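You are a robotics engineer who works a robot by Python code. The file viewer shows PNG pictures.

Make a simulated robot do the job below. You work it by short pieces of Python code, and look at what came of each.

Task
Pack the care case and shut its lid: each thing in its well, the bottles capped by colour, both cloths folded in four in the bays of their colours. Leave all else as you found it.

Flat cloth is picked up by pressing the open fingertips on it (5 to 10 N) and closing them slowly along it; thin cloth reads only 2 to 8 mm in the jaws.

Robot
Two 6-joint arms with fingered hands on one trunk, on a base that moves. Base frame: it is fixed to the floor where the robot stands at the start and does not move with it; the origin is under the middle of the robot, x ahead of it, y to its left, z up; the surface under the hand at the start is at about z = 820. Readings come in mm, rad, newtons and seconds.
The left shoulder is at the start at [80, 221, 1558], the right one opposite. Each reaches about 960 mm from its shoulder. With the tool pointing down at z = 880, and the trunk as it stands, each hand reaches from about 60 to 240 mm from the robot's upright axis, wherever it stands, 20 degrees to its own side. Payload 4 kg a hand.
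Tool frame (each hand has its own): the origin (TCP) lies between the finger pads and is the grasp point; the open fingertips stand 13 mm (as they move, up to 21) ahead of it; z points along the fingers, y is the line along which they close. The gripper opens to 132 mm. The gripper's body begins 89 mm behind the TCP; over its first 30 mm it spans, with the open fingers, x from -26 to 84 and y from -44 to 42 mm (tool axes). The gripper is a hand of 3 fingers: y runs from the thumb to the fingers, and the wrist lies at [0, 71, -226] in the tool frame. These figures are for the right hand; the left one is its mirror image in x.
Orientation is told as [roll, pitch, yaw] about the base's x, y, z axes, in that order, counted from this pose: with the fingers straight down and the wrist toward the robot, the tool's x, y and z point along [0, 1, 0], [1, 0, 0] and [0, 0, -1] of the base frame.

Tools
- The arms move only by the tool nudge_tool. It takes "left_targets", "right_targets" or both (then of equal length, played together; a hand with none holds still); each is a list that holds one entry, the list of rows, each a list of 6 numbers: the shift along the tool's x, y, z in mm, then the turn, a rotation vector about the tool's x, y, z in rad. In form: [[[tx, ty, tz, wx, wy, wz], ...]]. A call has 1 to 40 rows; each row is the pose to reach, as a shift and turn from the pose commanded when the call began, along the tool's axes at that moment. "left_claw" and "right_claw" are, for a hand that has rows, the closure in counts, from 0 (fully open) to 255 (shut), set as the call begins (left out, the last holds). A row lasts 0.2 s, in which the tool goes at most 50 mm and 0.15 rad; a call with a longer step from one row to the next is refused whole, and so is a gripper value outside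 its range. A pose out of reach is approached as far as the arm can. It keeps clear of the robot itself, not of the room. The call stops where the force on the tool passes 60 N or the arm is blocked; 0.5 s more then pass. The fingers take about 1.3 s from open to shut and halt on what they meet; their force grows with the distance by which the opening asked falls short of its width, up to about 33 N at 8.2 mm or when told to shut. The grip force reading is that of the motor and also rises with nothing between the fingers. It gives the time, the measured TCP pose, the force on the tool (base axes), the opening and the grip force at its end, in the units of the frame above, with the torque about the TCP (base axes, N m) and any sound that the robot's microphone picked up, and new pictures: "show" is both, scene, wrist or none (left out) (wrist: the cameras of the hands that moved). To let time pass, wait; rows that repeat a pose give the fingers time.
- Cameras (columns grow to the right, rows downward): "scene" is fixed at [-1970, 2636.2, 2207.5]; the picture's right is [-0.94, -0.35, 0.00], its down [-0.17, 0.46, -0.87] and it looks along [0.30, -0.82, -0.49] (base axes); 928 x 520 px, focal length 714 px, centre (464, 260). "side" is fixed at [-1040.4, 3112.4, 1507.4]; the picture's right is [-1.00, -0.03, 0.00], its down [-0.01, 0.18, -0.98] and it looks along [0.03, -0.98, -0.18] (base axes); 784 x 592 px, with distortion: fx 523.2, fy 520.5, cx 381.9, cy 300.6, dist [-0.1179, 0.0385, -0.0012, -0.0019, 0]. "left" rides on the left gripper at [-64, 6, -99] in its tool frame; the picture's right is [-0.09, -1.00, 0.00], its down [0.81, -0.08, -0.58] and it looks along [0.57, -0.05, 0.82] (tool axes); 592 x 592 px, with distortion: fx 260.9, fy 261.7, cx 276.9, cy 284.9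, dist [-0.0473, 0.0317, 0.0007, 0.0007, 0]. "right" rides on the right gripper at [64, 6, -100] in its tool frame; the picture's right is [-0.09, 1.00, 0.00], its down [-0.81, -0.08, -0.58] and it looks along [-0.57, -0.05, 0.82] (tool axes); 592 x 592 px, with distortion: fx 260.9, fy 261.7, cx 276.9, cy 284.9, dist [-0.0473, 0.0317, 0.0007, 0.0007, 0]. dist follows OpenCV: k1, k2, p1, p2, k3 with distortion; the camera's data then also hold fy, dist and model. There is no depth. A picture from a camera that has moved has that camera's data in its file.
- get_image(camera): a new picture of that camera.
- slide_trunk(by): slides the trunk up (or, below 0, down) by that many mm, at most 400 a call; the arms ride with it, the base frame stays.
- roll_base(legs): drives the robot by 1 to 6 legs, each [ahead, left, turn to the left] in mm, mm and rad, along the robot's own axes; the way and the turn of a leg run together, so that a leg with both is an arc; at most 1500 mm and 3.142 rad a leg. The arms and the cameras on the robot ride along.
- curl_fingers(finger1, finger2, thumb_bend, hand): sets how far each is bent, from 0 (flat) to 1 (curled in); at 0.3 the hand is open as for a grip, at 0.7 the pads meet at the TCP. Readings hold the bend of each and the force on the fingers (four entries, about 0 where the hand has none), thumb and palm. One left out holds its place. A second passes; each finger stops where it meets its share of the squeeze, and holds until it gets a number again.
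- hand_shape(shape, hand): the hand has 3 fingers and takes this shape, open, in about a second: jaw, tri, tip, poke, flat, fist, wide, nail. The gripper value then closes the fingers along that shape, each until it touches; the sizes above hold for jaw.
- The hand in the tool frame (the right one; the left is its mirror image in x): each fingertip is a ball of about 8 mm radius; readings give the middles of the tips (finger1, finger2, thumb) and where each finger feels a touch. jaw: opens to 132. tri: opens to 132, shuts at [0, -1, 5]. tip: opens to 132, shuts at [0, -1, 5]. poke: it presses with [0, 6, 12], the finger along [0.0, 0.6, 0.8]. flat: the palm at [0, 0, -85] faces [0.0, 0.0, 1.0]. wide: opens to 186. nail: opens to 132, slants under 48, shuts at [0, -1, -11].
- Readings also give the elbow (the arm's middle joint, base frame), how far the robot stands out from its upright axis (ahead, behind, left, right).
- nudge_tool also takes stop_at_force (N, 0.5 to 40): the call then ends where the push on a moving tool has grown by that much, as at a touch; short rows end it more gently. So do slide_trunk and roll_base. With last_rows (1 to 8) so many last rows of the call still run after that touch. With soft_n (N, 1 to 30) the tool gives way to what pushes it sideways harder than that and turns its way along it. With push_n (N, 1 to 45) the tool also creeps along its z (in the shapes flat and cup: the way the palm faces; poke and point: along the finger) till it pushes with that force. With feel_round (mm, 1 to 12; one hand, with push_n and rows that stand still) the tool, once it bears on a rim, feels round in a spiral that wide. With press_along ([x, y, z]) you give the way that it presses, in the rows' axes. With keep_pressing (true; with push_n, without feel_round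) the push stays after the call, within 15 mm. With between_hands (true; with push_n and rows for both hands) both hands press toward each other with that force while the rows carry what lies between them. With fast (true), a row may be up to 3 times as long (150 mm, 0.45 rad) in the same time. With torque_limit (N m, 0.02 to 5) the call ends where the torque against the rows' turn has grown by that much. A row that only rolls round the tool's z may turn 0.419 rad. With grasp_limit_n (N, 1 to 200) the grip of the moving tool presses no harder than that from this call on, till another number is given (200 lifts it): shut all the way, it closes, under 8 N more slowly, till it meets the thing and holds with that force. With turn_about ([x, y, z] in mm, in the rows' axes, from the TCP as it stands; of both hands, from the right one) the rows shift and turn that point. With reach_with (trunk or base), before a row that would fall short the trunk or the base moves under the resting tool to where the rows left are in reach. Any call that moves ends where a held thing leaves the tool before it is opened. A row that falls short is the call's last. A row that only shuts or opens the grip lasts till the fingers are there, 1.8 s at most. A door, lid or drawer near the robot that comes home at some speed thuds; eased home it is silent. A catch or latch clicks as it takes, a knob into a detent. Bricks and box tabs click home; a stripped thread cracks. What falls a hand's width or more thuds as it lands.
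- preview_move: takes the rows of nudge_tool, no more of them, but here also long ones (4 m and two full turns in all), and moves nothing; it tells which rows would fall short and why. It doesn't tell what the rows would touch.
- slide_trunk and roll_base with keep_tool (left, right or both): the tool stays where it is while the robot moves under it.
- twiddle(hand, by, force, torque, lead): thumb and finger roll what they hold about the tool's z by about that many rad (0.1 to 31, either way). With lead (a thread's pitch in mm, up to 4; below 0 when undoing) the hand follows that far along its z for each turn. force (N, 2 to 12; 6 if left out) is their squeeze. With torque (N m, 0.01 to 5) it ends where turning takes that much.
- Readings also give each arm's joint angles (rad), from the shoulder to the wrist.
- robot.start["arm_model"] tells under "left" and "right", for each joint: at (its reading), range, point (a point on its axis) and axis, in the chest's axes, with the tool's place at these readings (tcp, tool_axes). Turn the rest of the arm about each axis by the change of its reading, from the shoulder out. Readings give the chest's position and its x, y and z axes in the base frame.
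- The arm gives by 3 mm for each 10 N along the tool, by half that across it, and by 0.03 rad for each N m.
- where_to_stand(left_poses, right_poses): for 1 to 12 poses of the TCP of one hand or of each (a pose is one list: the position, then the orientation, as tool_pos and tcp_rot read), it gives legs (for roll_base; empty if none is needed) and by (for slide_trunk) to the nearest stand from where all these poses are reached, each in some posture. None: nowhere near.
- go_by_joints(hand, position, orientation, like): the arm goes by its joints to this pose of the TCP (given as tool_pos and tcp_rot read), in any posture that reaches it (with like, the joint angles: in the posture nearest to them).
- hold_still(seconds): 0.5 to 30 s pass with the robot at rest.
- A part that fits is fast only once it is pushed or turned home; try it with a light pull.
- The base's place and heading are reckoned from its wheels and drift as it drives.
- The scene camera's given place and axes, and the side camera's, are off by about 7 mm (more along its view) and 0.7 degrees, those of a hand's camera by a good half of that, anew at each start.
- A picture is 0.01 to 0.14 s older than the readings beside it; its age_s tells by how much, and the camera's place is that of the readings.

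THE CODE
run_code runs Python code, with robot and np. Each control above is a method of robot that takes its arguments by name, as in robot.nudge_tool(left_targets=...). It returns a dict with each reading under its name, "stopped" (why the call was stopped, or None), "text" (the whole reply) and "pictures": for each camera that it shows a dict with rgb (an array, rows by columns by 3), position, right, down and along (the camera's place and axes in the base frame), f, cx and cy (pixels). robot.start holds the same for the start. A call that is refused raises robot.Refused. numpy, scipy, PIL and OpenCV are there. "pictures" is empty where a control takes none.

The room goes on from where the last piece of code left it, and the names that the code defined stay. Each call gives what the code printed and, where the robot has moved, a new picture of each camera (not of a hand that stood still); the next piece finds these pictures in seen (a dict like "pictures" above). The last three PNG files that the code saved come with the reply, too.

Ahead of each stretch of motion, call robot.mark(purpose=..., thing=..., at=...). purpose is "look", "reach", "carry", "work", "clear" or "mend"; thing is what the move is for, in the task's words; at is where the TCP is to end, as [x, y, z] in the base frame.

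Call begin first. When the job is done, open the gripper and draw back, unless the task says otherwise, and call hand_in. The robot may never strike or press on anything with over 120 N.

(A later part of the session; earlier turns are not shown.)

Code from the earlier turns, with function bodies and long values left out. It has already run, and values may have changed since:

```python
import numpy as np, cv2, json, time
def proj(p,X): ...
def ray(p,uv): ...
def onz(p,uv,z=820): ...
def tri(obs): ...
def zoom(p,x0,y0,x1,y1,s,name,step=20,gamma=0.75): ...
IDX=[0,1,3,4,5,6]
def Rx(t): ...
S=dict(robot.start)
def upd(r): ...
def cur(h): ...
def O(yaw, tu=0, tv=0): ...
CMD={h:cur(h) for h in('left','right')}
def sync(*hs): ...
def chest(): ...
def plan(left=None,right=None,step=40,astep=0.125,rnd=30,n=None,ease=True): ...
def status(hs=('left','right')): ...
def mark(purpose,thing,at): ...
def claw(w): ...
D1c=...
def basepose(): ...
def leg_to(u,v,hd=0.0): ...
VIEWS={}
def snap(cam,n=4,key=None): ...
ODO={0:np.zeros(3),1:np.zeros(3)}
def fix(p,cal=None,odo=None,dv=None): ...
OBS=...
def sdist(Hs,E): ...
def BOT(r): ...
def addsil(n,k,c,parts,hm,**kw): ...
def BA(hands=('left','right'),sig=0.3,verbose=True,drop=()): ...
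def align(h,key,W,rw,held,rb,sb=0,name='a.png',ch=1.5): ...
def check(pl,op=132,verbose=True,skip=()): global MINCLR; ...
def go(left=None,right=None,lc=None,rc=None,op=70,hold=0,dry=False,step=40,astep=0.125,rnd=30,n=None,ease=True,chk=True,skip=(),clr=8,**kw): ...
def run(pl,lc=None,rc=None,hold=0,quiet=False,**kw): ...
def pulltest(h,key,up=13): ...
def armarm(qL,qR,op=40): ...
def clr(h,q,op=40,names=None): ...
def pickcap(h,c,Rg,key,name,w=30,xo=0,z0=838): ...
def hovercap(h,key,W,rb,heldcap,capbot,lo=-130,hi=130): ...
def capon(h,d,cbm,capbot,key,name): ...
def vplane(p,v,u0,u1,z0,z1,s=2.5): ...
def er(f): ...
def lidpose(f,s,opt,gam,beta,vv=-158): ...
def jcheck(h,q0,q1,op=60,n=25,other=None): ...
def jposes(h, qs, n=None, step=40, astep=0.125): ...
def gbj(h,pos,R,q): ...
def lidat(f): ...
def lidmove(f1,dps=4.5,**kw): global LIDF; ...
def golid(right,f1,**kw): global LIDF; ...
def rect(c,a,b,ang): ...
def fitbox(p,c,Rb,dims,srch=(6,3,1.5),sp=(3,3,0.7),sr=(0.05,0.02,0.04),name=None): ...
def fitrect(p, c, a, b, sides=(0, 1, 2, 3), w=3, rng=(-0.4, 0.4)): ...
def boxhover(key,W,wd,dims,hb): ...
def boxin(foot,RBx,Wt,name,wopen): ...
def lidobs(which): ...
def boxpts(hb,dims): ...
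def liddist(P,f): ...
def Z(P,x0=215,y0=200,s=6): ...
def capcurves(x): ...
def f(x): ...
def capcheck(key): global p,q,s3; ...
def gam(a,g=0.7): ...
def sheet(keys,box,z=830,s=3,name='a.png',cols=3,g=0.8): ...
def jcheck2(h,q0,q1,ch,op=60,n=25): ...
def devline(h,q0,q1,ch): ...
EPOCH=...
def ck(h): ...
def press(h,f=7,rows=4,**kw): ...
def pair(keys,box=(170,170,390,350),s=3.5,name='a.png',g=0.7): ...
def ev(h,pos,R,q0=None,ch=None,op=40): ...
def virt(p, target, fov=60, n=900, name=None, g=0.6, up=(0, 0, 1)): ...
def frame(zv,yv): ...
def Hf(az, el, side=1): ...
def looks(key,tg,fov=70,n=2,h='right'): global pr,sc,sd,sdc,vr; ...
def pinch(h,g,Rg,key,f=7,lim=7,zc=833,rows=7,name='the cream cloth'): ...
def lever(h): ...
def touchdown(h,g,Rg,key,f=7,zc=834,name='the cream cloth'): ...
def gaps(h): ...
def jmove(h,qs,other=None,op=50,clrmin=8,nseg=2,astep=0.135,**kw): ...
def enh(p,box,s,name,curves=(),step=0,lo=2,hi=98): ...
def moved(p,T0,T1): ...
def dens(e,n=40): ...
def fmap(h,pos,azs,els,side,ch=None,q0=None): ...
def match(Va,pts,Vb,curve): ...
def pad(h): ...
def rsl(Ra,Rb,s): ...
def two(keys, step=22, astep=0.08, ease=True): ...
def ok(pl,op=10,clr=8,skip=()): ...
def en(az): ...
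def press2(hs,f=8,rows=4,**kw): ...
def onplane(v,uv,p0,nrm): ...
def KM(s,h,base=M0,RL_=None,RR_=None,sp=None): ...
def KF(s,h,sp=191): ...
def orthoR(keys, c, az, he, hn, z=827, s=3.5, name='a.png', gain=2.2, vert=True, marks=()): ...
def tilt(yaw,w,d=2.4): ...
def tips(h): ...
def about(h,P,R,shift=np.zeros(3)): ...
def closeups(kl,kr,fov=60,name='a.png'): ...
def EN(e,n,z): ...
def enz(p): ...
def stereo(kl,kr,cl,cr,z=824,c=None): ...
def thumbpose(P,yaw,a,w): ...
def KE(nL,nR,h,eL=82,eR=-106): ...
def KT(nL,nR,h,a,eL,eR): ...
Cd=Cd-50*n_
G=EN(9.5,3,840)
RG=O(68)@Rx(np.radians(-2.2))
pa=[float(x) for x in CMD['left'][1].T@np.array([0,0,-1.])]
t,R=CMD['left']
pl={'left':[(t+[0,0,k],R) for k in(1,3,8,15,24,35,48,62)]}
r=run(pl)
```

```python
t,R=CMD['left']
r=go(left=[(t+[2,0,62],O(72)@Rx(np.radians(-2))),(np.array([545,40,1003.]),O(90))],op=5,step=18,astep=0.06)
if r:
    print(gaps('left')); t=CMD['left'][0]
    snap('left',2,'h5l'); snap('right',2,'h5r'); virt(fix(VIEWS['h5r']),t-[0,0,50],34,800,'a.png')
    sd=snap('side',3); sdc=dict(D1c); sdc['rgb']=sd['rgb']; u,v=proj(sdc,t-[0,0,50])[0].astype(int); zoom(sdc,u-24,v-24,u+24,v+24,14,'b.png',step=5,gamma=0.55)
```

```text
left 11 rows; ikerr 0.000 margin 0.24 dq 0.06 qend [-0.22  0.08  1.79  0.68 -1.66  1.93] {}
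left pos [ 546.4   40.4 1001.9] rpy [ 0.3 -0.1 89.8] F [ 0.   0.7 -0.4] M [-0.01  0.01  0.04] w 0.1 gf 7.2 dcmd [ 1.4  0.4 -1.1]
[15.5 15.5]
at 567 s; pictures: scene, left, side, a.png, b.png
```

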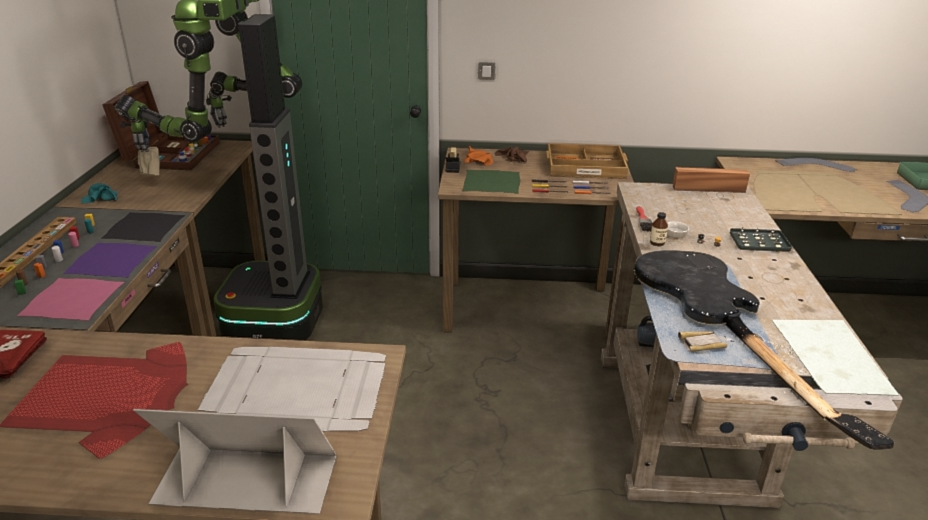

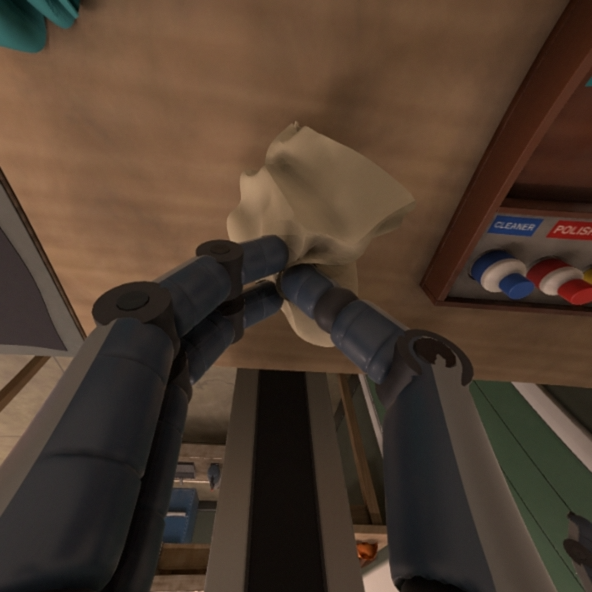

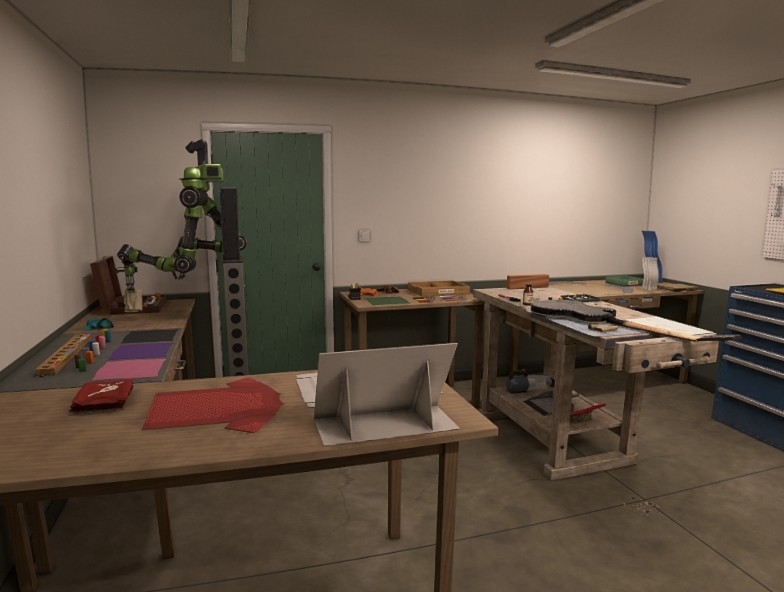

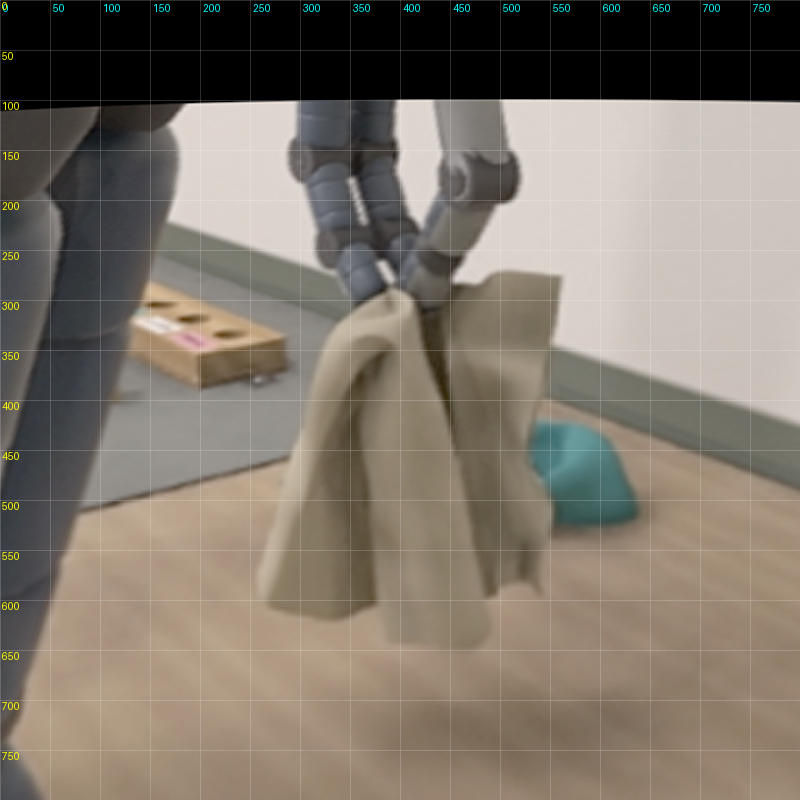

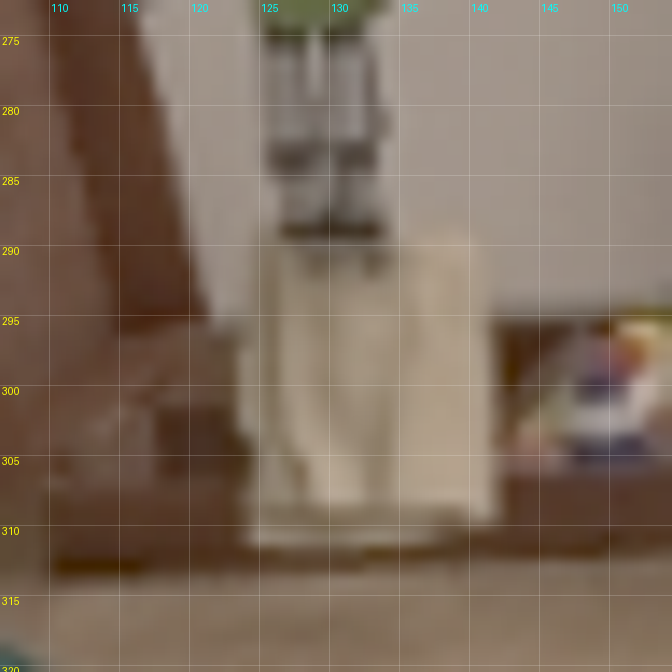

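```python
vr=virt(fix(VIEWS['h5r']),t-[0,0,50],34,800)
for a,b in[((266,606),(141.8,309.5)),((386,643),(137.5,311)),((540,597),(124.3,311.3)),((561,276),(124.5,290)),((345,335),(140.5,289.7))]:
    X,res=tri([(vr,np.array(a,float)),(sdc,np.array(b))]); print((X-t).round(),res)
print(proj(sdc,t+[0,0,-14])[0])
lg=leg_to(138,-215); print(lg)
c0=chest(); q0=np.array(S['left_joint angles'])
for dz in(0,-50,-90):
    ch=(c0[0]+[138-73,-215+25,dz],c0[1]); out=[]
    for p,a in[((632,-520,1003),0),((632,-520,955),0),((632,-480,900),25),((632,-425,850),42)]:
        q,e,m,c=ev('left',p,O(90)@Rx(np.radians(a)),q0=q0,ch=ch,op=10); out.append((round(e,3),m))
    print(dz,out,q[IDX].round(2))
```

```text
[ -54.   10. -122.] [[2.1, -2.9], [0.2, 0.1]]
[ -23.  -22. -135.] [[0.2, -0.3], [0.0, 0.0]]
[  52.  -26. -136.] [[2.5, -4.3], [0.2, 0.2]]
[ 44. -36.  -5.] [[-2.8, 7.3], [-0.2, -0.4]]
[-48. -34.  -9.] [[-0.1, 0.3], [-0.0, -0.0]]
[131.11 291.82]
[65.19795004579434, -189.25874722222014, 0.0030000000000000027]
0 [(np.float64(0.0), np.float64(0.75)), (np.float64(0.0), np.float64(0.46)), (np.float64(0.0), np.float64(0.62)), (np.float64(0.063), np.float64(0.4))] [-0.5   0.49  0.43  1.78 -1.07  0.91]
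-50 [(np.float64(0.0), np.float64(0.67)), (np.float64(0.0), np.float64(0.75)), (np.float64(0.0), np.float64(0.92)), (np.float64(0.0), np.float64(0.65))] [-0.5   0.42  0.68  1.68 -1.06  1.11]
-90 [(np.float64(0.0), np.float64(0.62)), (np.float64(0.0), np.float64(0.68)), (np.float64(0.0), np.float64(1.04)), (np.float64(0.0), np.float64(0.92))] [-0.5   0.33  0.95  1.57 -1.05  1.32]
at 567 s; pictures: none, as the robot has not moved
```

```python
t,R=CMD['left']
r=run({'left':[(t+[3,0,9],R),(t+[6,0,18],R)]},quiet=True)
r=upd(robot.roll_base(legs=[lg])); print(r['stopped'],basepose())
EPOCH+=1; ODO[EPOCH]=np.zeros(3); sync(); status(); print(gaps('left'))
r=go(left=[(np.array([631,-515,1016.]),O(90))],op=5,step=30,skip=('lid1','lid2'))
if r:
    snap('left',3,'i0l'); snap('right',2,'i0r')
    sheet(['i0l'],(500,760,-600,-330),z=862,s=3,name='a.png',cols=1)
```

```text
None (array([ 134.27, -207.86]), np.float64(-0.0040000000000000036))
left pos [ 616.4 -144.4 1020.2] rpy [ 0.1 -0.1 89.8] F [ 0.2 -0.3 -0.3] M [-0.01 -0.03 -0.02] w 0.1 gf 7.0 dcmd [0. 0. 0.]
right pos [ 373.3 -476.1 1021.1] rpy [  0.    0.2 140.1] F [-0.6  0.9  0.2] M [0.01 0.02 0.  ] w 23.6 gf 0.0 dcmd [0. 0. 0.]
[15.5 15.5]
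left 15 rows; ikerr 0.000 margin 0.33 dq 0.12 qend [-0.83  0.74  0.82  0.52 -1.07  2.26] {'rightwall': (36, 'fing', 14), 'lid3': (30, 'cam', 13)}
left pos [ 631.5 -516.1 1015.6] rpy [ 0.1 -0.1 89.8] F [-0.4 -0.4  0.1] M [0.01 0.01 0.03] w 0.1 gf 6.9 dcmd [ 0.5 -1.1 -0.4]
at 575 s; pictures: scene, right, left, side, a.png
```

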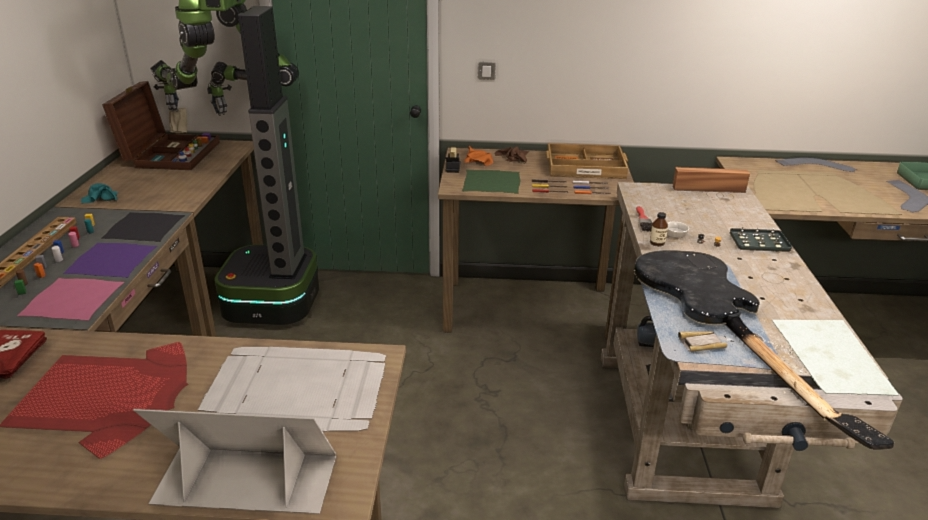

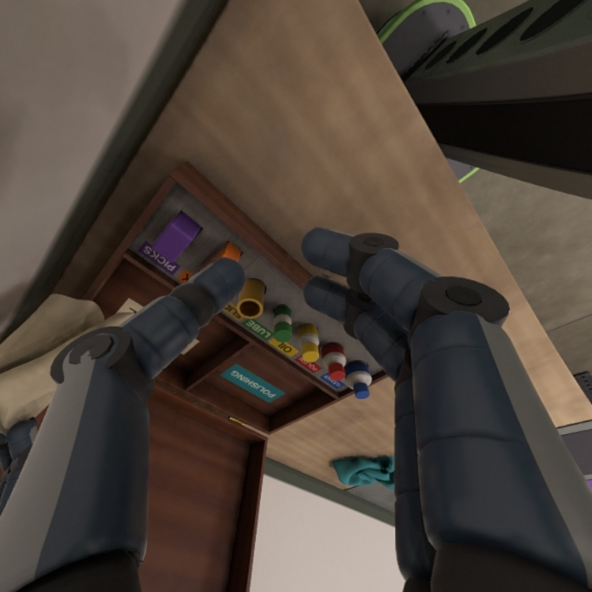

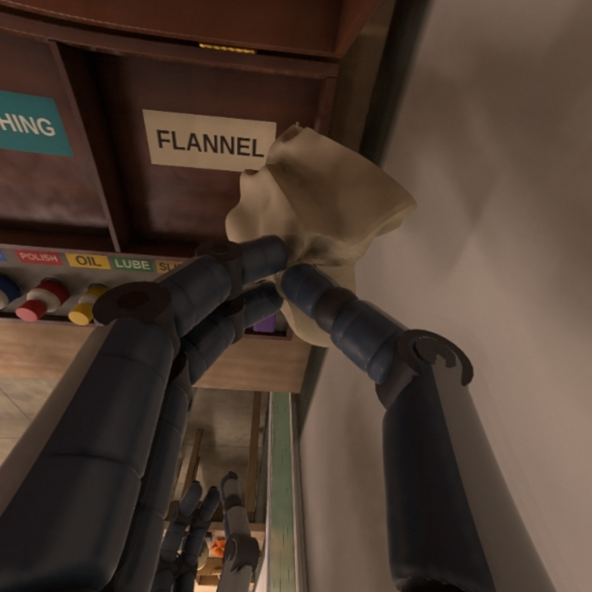

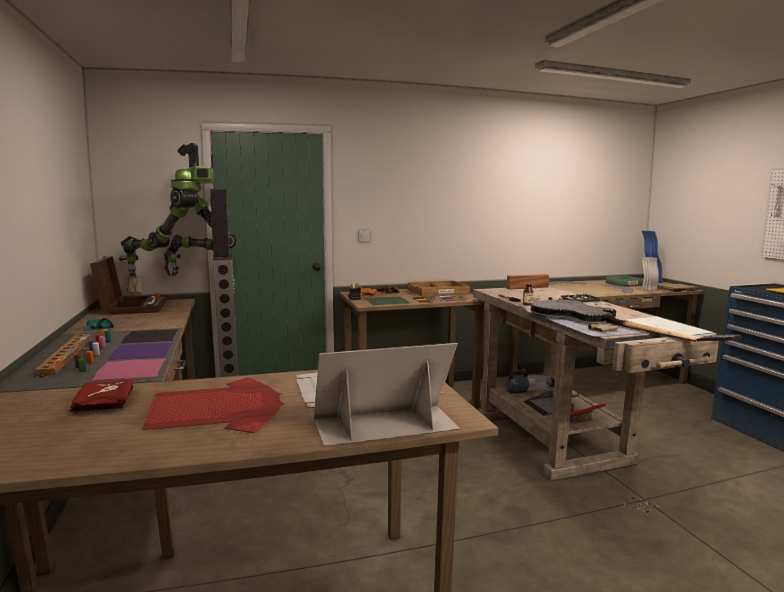

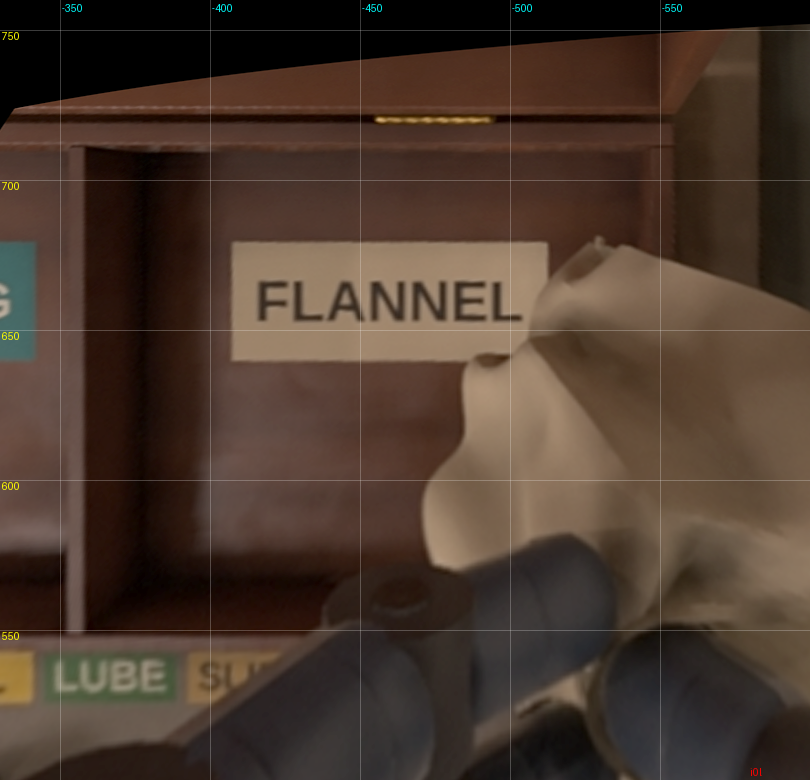

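```python
t,R=CMD['left']
r=run({'left':[(t+[0,4,-3],R)]},quiet=True)
r=upd(robot.slide_trunk(by=-45)); sync(); status()
def LP(v,z,a,u=631): return (np.array([u,v,z],float),O(90)@Rx(np.radians(a)))
v0=-514
way=[LP(-514,958,2),LP(-520,948,6)]+[LP(v0+121*np.sin(np.radians(th)),827+121*np.cos(np.radians(th)),a) for th,a in((10,11),(22,18),(40,32),(58,49))]
pl=go(left=way,op=5,step=11,astep=0.075,rnd=6,skip=('lid1','lid2','case'),dry=True)
if pl:
    r=run(pl); print(gaps('left'))
    snap('left',3,'i1l'); snap('right',3,'i1r')
    virt(fix(VIEWS['i1r']),(630,-460,850),40,800,'a.png'); virt(fix(VIEWS['i1l']),(630,-470,840),75,800,'b.png')
```

```text
left pos [ 630.9 -510.8  970.1] rpy [ 0.1 -0.2 89.8] F [ 0.5 -0.3  0.6] M [ 0.02 -0.01  0.  ] w 0.1 gf 7.1 dcmd [0. 0. 0.]
right pos [ 374.9 -476.3  975.5] rpy [ -0.1   0.1 140.3] F [ 0.3 -1.4 -0.4] M [ 0.03  0.   -0.03] w 23.6 gf 0.0 dcmd [0. 0. 0.]
left 17 rows; ikerr 0.000 margin 0.76 dq 0.12 qend [-0.46  0.35  0.83  1.74 -1.14  1.15] {'rightwall': (40, 'fing', 1), 'lid3': (30, 'cam', 0)}
left pos [ 631.7 -413.   891. ] rpy [-0.3 49.3 90. ] F [ 0.1  0.3 -0.3] M [ 0.02 -0.04  0.01] w 0.1 gf 7.3 dcmd [ 0.7 -1.6 -0.1]
[15.5 14.5]
at 581 s; pictures: scene, right, left, side, a.png, b.png
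```

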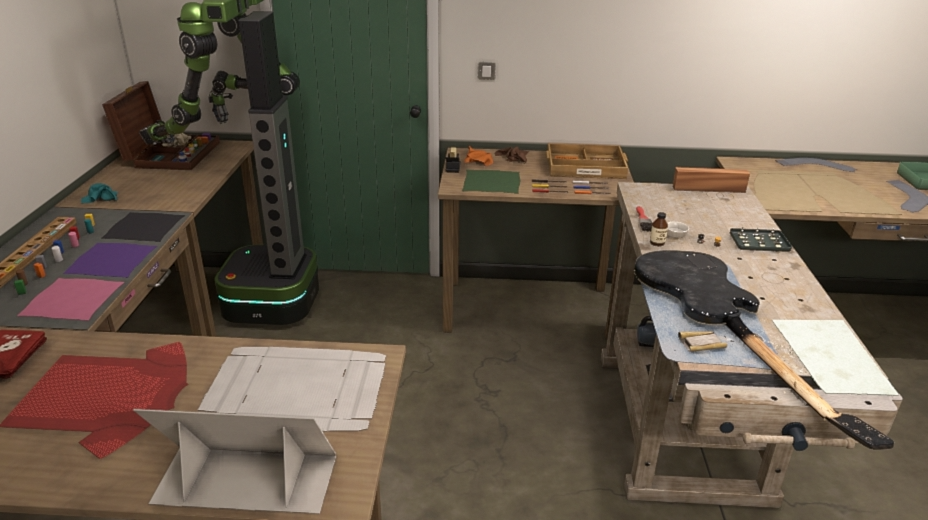

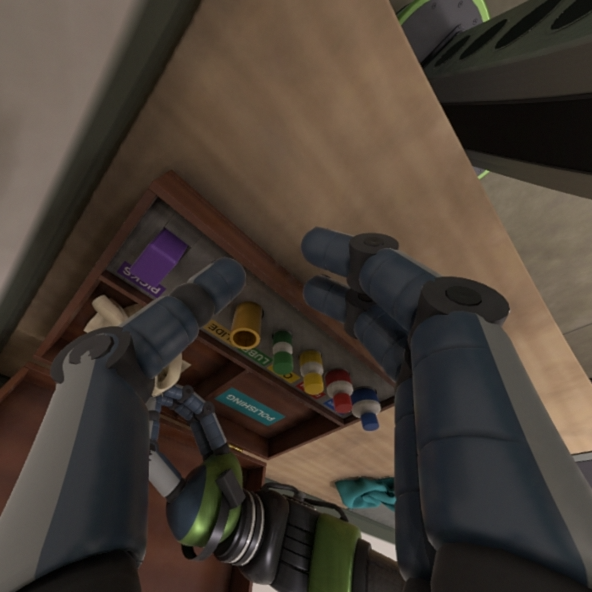

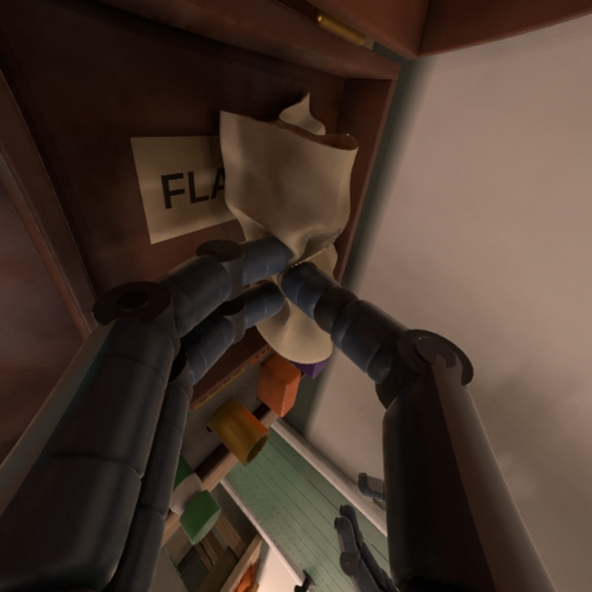

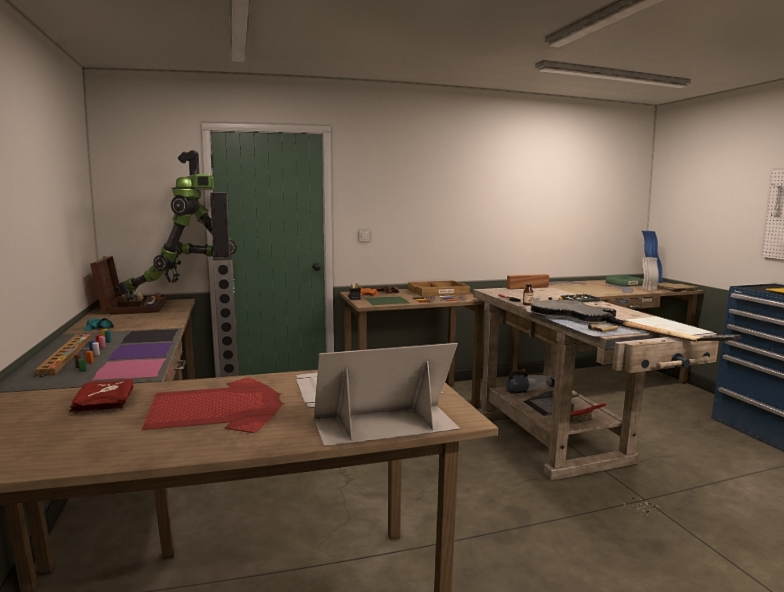

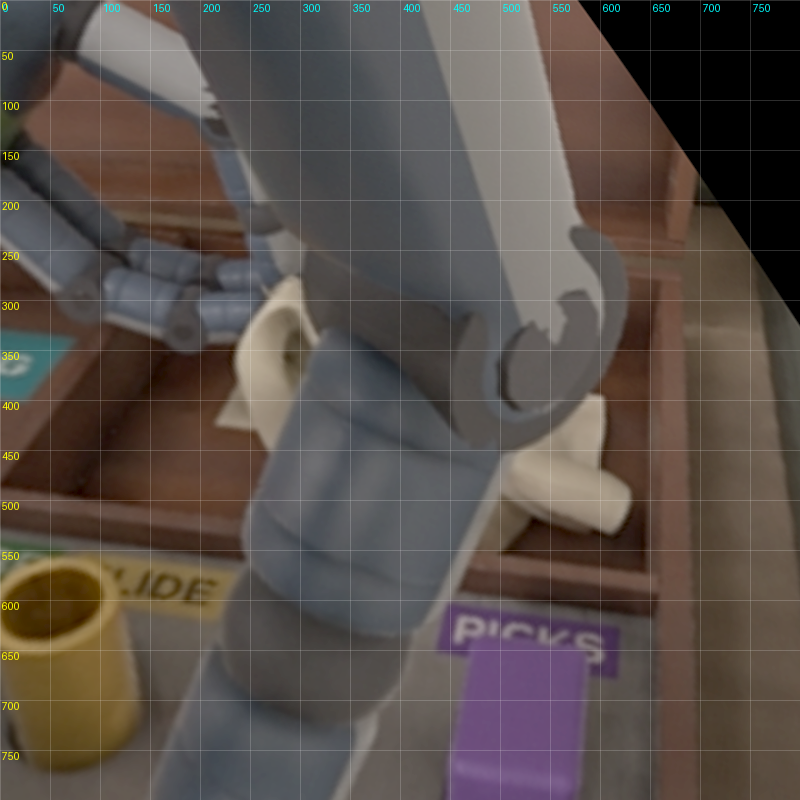

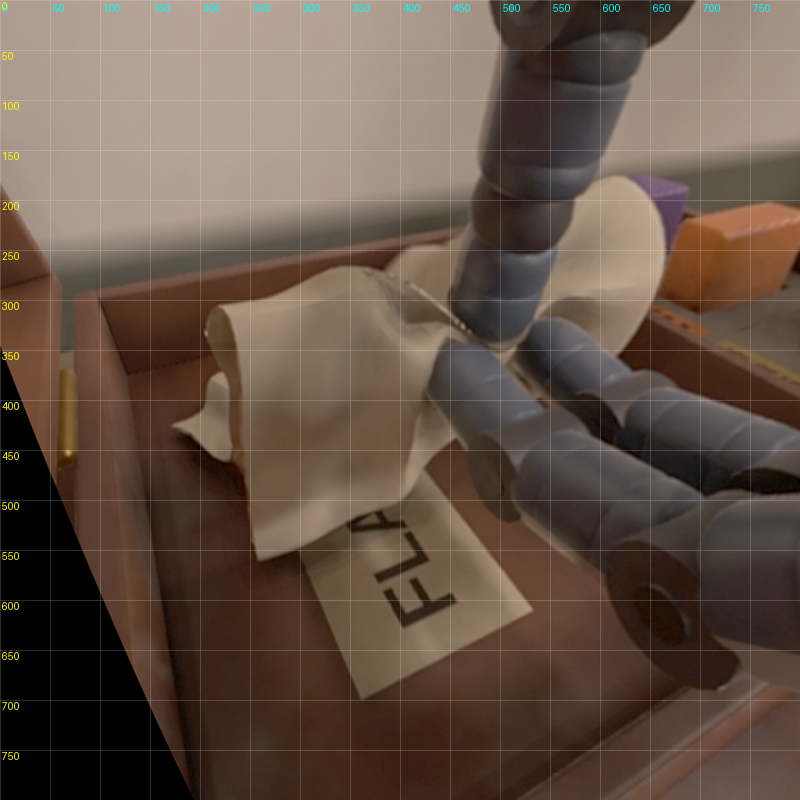

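```python
status()
```

```text
left pos [ 631.7 -413.   891. ] rpy [-0.3 49.3 90. ] F [ 0.1  0.3 -0.3] M [ 0.02 -0.04  0.01] w 0.1 gf 7.3 dcmd [ 0.7 -1.6 -0.1]
right pos [ 375.3 -475.9  975.2] rpy [ -0.1   0.2 140.1] F [ 0.2 -0.3 -0.8] M [-0.01  0.01  0.01] w 23.6 gf 0.2 dcmd [ 0.4  0.4 -0.3]
at 581 s; pictures: none, as the robot has not moved
```

```python
snap('left',4,'j1l'); snap('right',4,'j1r'); sd=snap('side',4)
pl_=fix(VIEWS['j1l']); pr_=fix(VIEWS['j1r'])
print(pl_['position'],pr_['position'])
zoom(VIEWS['j1l'],0,0,592,592,1.6,'a.png',step=50,gamma=0.6)
virt(pr_,[631,-440,850],70,900,'b.png')
sdc=dict(D1c); sdc['rgb']=sd['rgb']; u,v=proj(sdc,[631,-440,860])[0].astype(int); zoom(sd,u-40,v-40,u+40,v+30,11,'c.png',step=5,gamma=0.55)
```

```text
[ 693.83 -344.6   944.04] [ 330.88 -518.25 1065.31]
at 581 s; pictures: a.png, b.png, c.png
```

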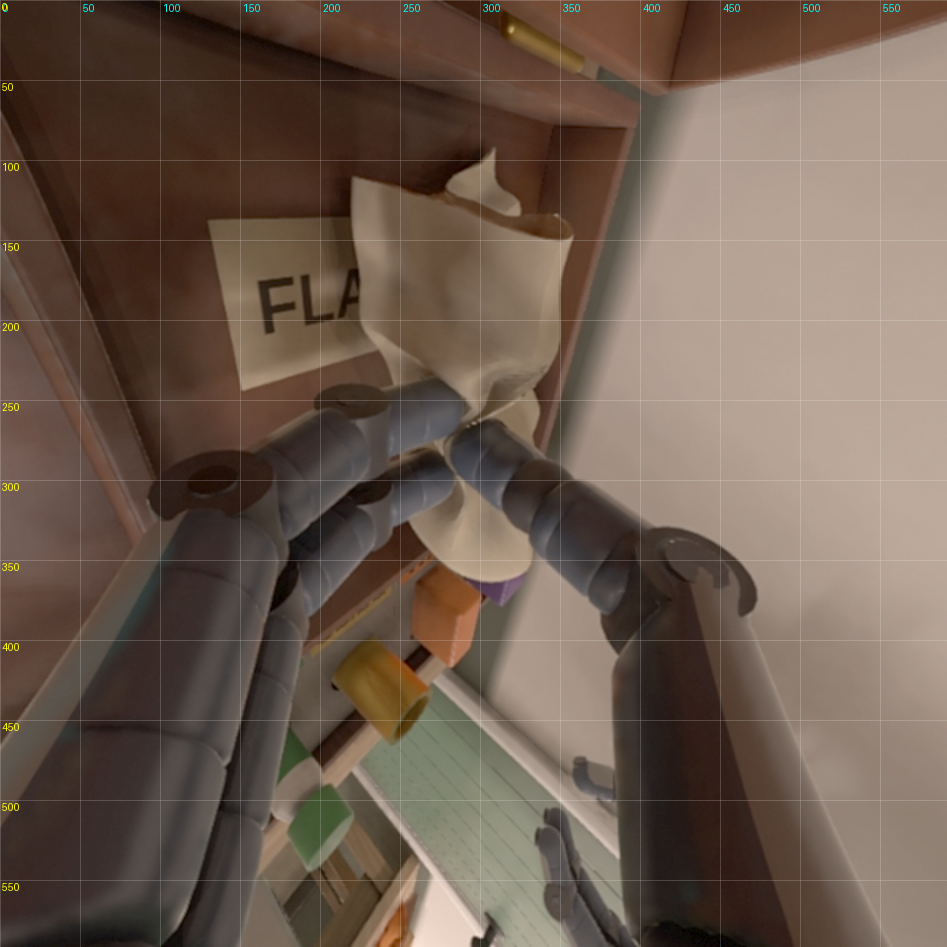

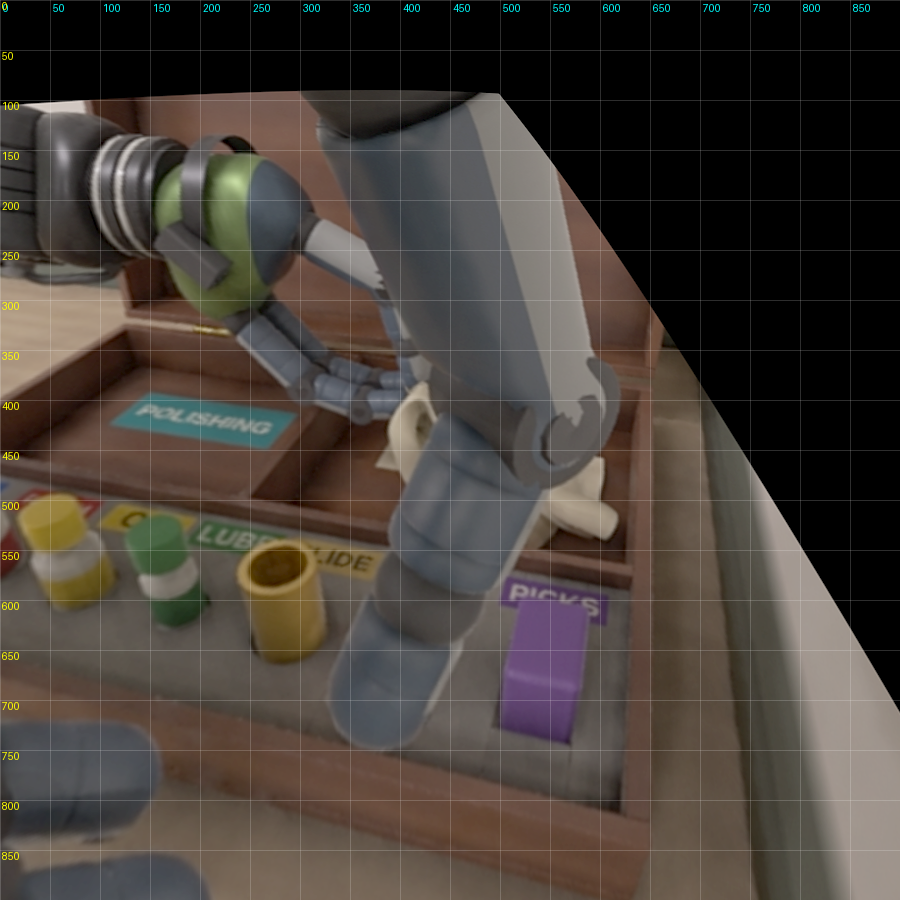

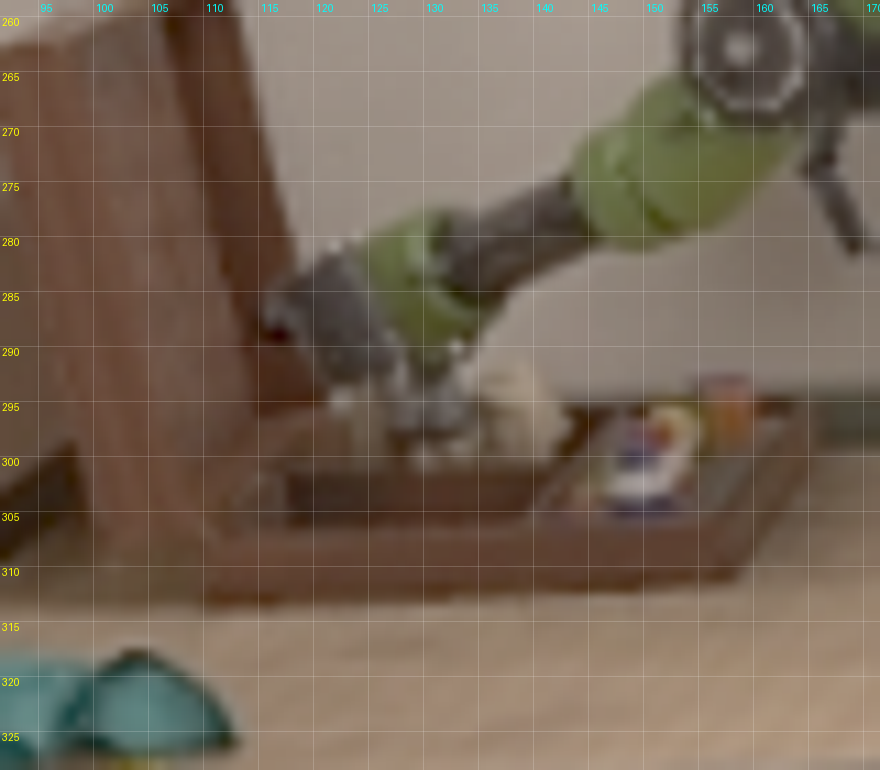

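```python
for nm,px in [('corner',(221,112)),('loop',(357,147)),('loop2',(345,134)),('topcorner',(308,94)),('tc2',(280,118)),('tc3',(324,130)),('sil1',(225,200)),('sil2',(245,238)),('near',(300,362)),('near2',(258,320)),('near3',(332,345))]:
    print(nm,[onz(pl_,px,z).round() for z in(829,860,890,905)])
virt(pl_,[631,-440,850],100,900,'a.png')
```

```text
corner [array([ 688., -438.,  829.]), array([ 690., -413.,  860.]), array([ 691., -388.,  890.]), array([ 692., -376.,  905.])]
loop [array([ 667., -592.,  829.]), array([ 675., -526.,  860.]), array([ 681., -461.,  890.]), array([ 685., -429.,  905.])]
loop2 [array([ 678., -564.,  829.]), array([ 682., -505.,  860.]), array([ 686., -448.,  890.]), array([ 688., -419.,  905.])]
topcorner [array([ 700., -506.,  829.]), array([ 698., -462.,  860.]), array([ 697., -420.,  890.]), array([ 696., -399.,  905.])]
tc2 [array([ 687., -481.,  829.]), array([ 689., -444.,  860.]), array([ 690., -409.,  890.]), array([ 691., -391.,  905.])]
tc3 [array([ 681., -531.,  829.]), array([ 684., -481.,  860.]), array([ 688., -432.,  890.]), array([ 689., -408.,  905.])]
sil1 [array([ 646., -439.,  829.]), array([ 659., -414.,  860.]), array([ 671., -389.,  890.]), array([ 678., -377.,  905.])]
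sil2 [array([ 618., -455.,  829.]), array([ 638., -426.,  860.]), array([ 658., -397.,  890.]), array([ 668., -382.,  905.])]
near [array([ 384., -573.,  829.]), array([ 467., -511.,  860.]), array([ 548., -452.,  890.]), array([ 589., -422.,  905.])]
near2 [array([ 532., -474.,  829.]), array([ 576., -439.,  860.]), array([ 618., -405.,  890.]), array([ 639., -388.,  905.])]
near3 [array([ 330., -687.,  829.]), array([ 428., -594.,  860.]), array([ 523., -505.,  890.]), array([ 571., -461.,  905.])]
at 581 s; pictures: a.png
```

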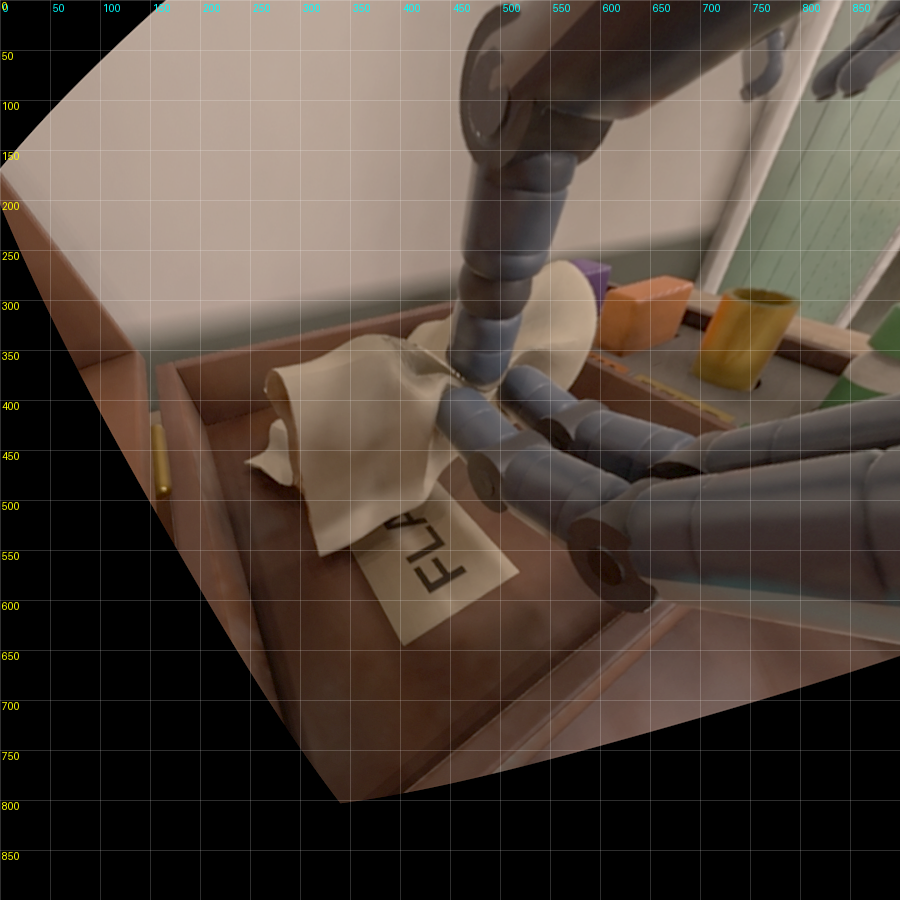

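```python
print(OBS)
print(S['left_fingertips'], cur('left')[0]); 
print([k for k in S if k.startswith('left')])
t,R=cur('left'); print((np.array(S['left_fingertips'])))
```

```text
{'bench': ([230, -605, 700], [880, 2000, 818.5]), 'backwall': ([873, -2000, 0], [2000, 2000, 3000]), 'rightwall': ([-2000, -2000, 0], [2000, -598, 3000]), 'case': ([430, -560, 818], [720, -154, 862]), 'lid1': ([715, -560, 860], [785, -154, 1000]), 'lid2': ([738, -560, 1000], [800, -154, 1080]), 'lid3': ([752, -560, 1080], [815, -154, 1152]), 'cloth2': ([620, 115, 818], [820, 280, 865]), 'bottles': ([460, -545, 850], [512, -175, 900])}
[[-12.0, 3.3, 4.2], [12.1, 2.3, 4.6], [-0.2, -12.2, 3.1]] [ 631.66 -413.01  891.  ]
['left_tool_pos', 'left_tcp_rot', 'left_wrist_force', 'left_moment', 'left_gripper_width', 'left_grasp_force', 'left_shape', 'left_bend', 'left_finger forces', 'left_fingertips', 'left_joint angles', 'left_elbow', "left joints allow a turn about the tool's z of", 'left_mean force', 'left_touch']
[[-12.    3.3   4.2]
 [ 12.1   2.3   4.6]
 [ -0.2 -12.2   3.1]]
at 581 s; pictures: none, as the robot has not moved
```

```python
vv=virt(pr_,[631,-390,890],30,900,'a.png')
t,R=cur('left')
def onu(p,uv,u):
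    v=ray(p,uv)[0]; return p['position']+v*(u-p['position'][0])/v[0]
```

```text
at 581 s; pictures: a.png
```

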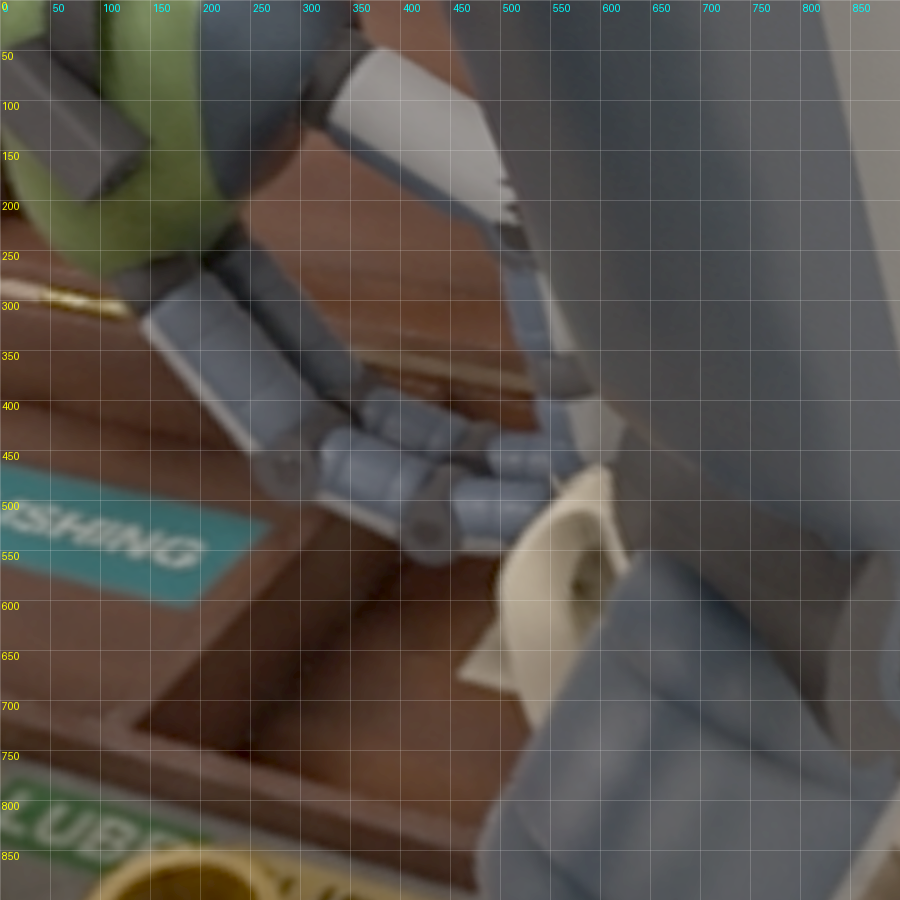

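```python
J=[]
for nm,px in [('dip',(430,525)),('pip',(288,467)),('mcp',(140,290))]:
    P=onu(vv,px,612); J.append(R.T@(P-t)); print(nm,P.round(),(R.T@(P-t)).round())
print('corner tri',tri([(pl_,(221,112)),(vv,(458,677))]) if True else 0)
print('divider',onz(vv,(135,725),862).round(),onz(vv,(320,510),862).round(),onz(vv,(405,560),827).round(),onz(vv,(240,755),827).round())
```

```text
dip [ 612. -393.  882.] [20. 20. -9.]
pip [ 612. -360.  889.] [ 19.  36. -39.]
mcp [ 612. -326.  925.] [ 19.  31. -88.]
corner tri (array([ 668.66, -404.51,  830.53]), [[-57.9, 50.6], [103.5, -73.7]])
divider [ 550. -357.  862.] [ 639. -353.  862.] [ 677. -357.  827.] [ 588. -357.  827.]
at 581 s; pictures: none, as the robot has not moved
```

```python
for z in (829,835,845,860):
    P=onz(vv,(458,677),z); print(z,P.round(),proj(pl_,P).round())
zoom(VIEWS['j1l'],180,80,380,380,3.2,'a.png',step=20,gamma=0.55)
virt(pr_,[631,-450,850],30,900,'b.png')
```

```text
829 [ 631. -392.  829.] [[149. 248.]]
835 [ 624. -395.  835.] [[164. 265.]]
845 [ 611. -400.  845.] [[188. 290.]]
860 [ 592. -408.  860.] [[220. 324.]]
at 581 s; pictures: a.png, b.png
```

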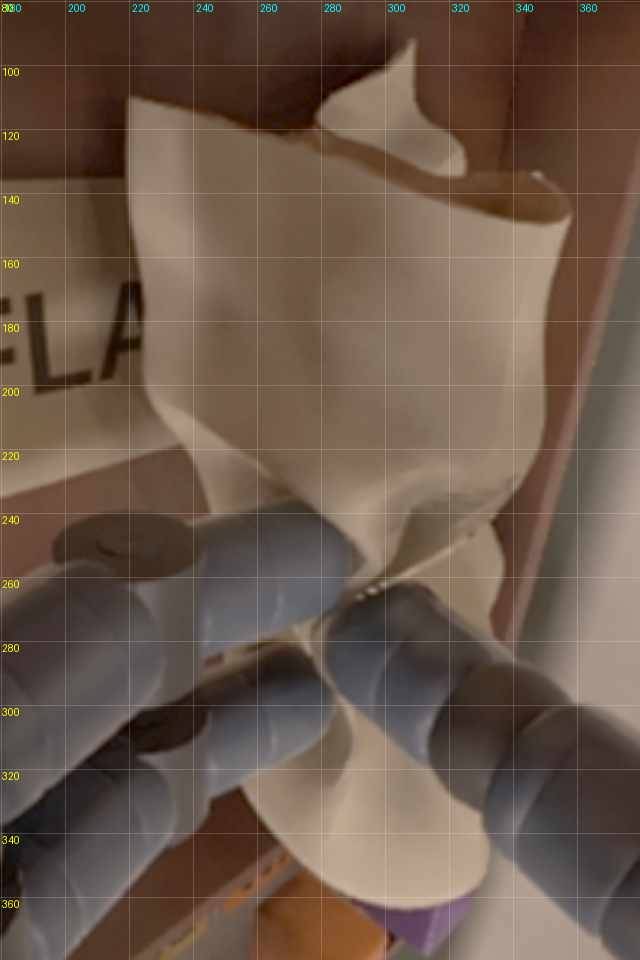

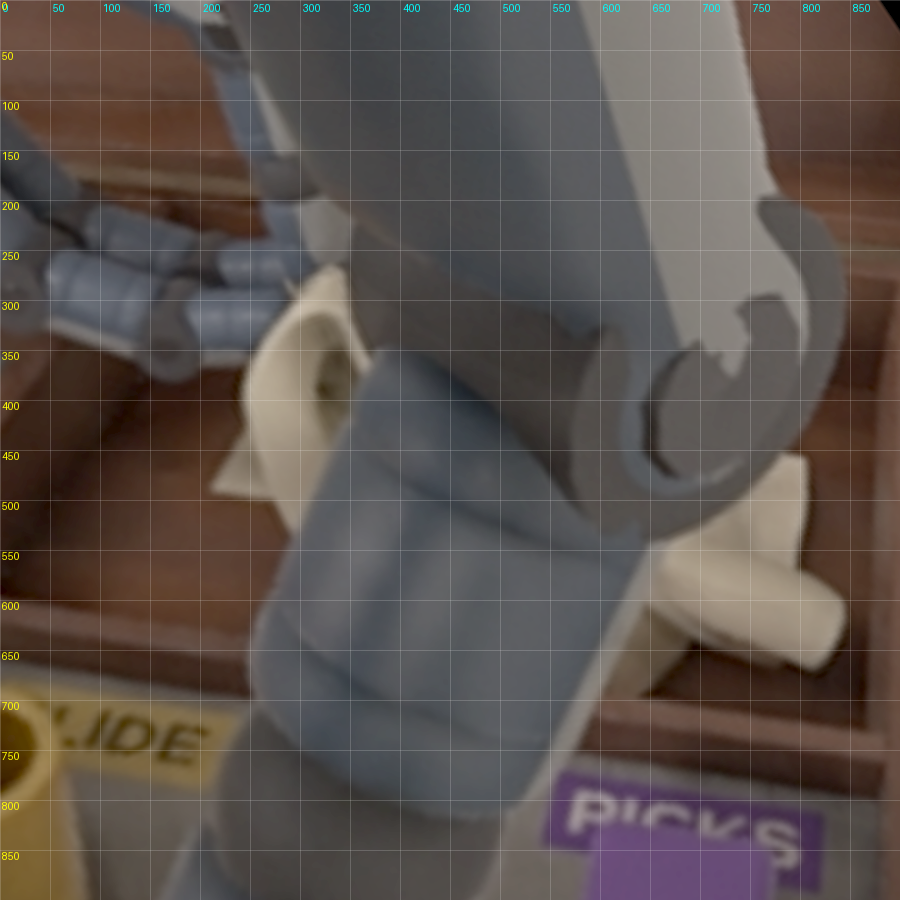

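```python
def divclr(t,R,vd=-357,w=0):
    pts=[t+R@np.array([0,y+dy*w/2,z]) for (y,z),dy in zip([(3,4),(20,-9),(36,-39),(31,-88)],(1,0.9,0.6,0))]
    best=1e9
    for a,b in zip(pts[:-1],pts[1:]):
        for f in np.linspace(0,1,12):
            p=a*(1-f)+b*f; d=np.hypot(max(vd-p[1],p[1]-(vd+6),0),max(p[2]-862,0))-10; best=min(best,d)
    return round(best,1)
W=[LP(-404,880,36),LP(-396,869,22),LP(-394,862,12)]
pl=plan(left=W,step=5,astep=0.06,rnd=4)
print(len(pl['left']),[divclr(*p) for p in pl['left']])
pl['right']=[CMD['right']]*len(pl['left'])
print(ok(pl,op=10,skip=('lid1','lid2','case')))
```

```text
13 [np.float64(16.8), np.float64(16.1), np.float64(15.1), np.float64(14.0), np.float64(12.7), np.float64(11.5), np.float64(10.1), np.float64(8.5), np.float64(7.1), np.float64(6.3), np.float64(5.6), np.float64(5.1), np.float64(4.9)]
left 13 rows; ikerr 0.000 margin 0.82 dq 0.08 qend [-0.61  0.39  1.03  0.88 -1.    1.85] {'bench': (27, 'fing', 12)}
right 13 rows; ikerr 0.000 margin 0.09 dq 0.02 qend [ 0.03 -0.77  2.48 -0.45 -1.16 -2.41] {}
True
at 581 s; pictures: scene, side
```

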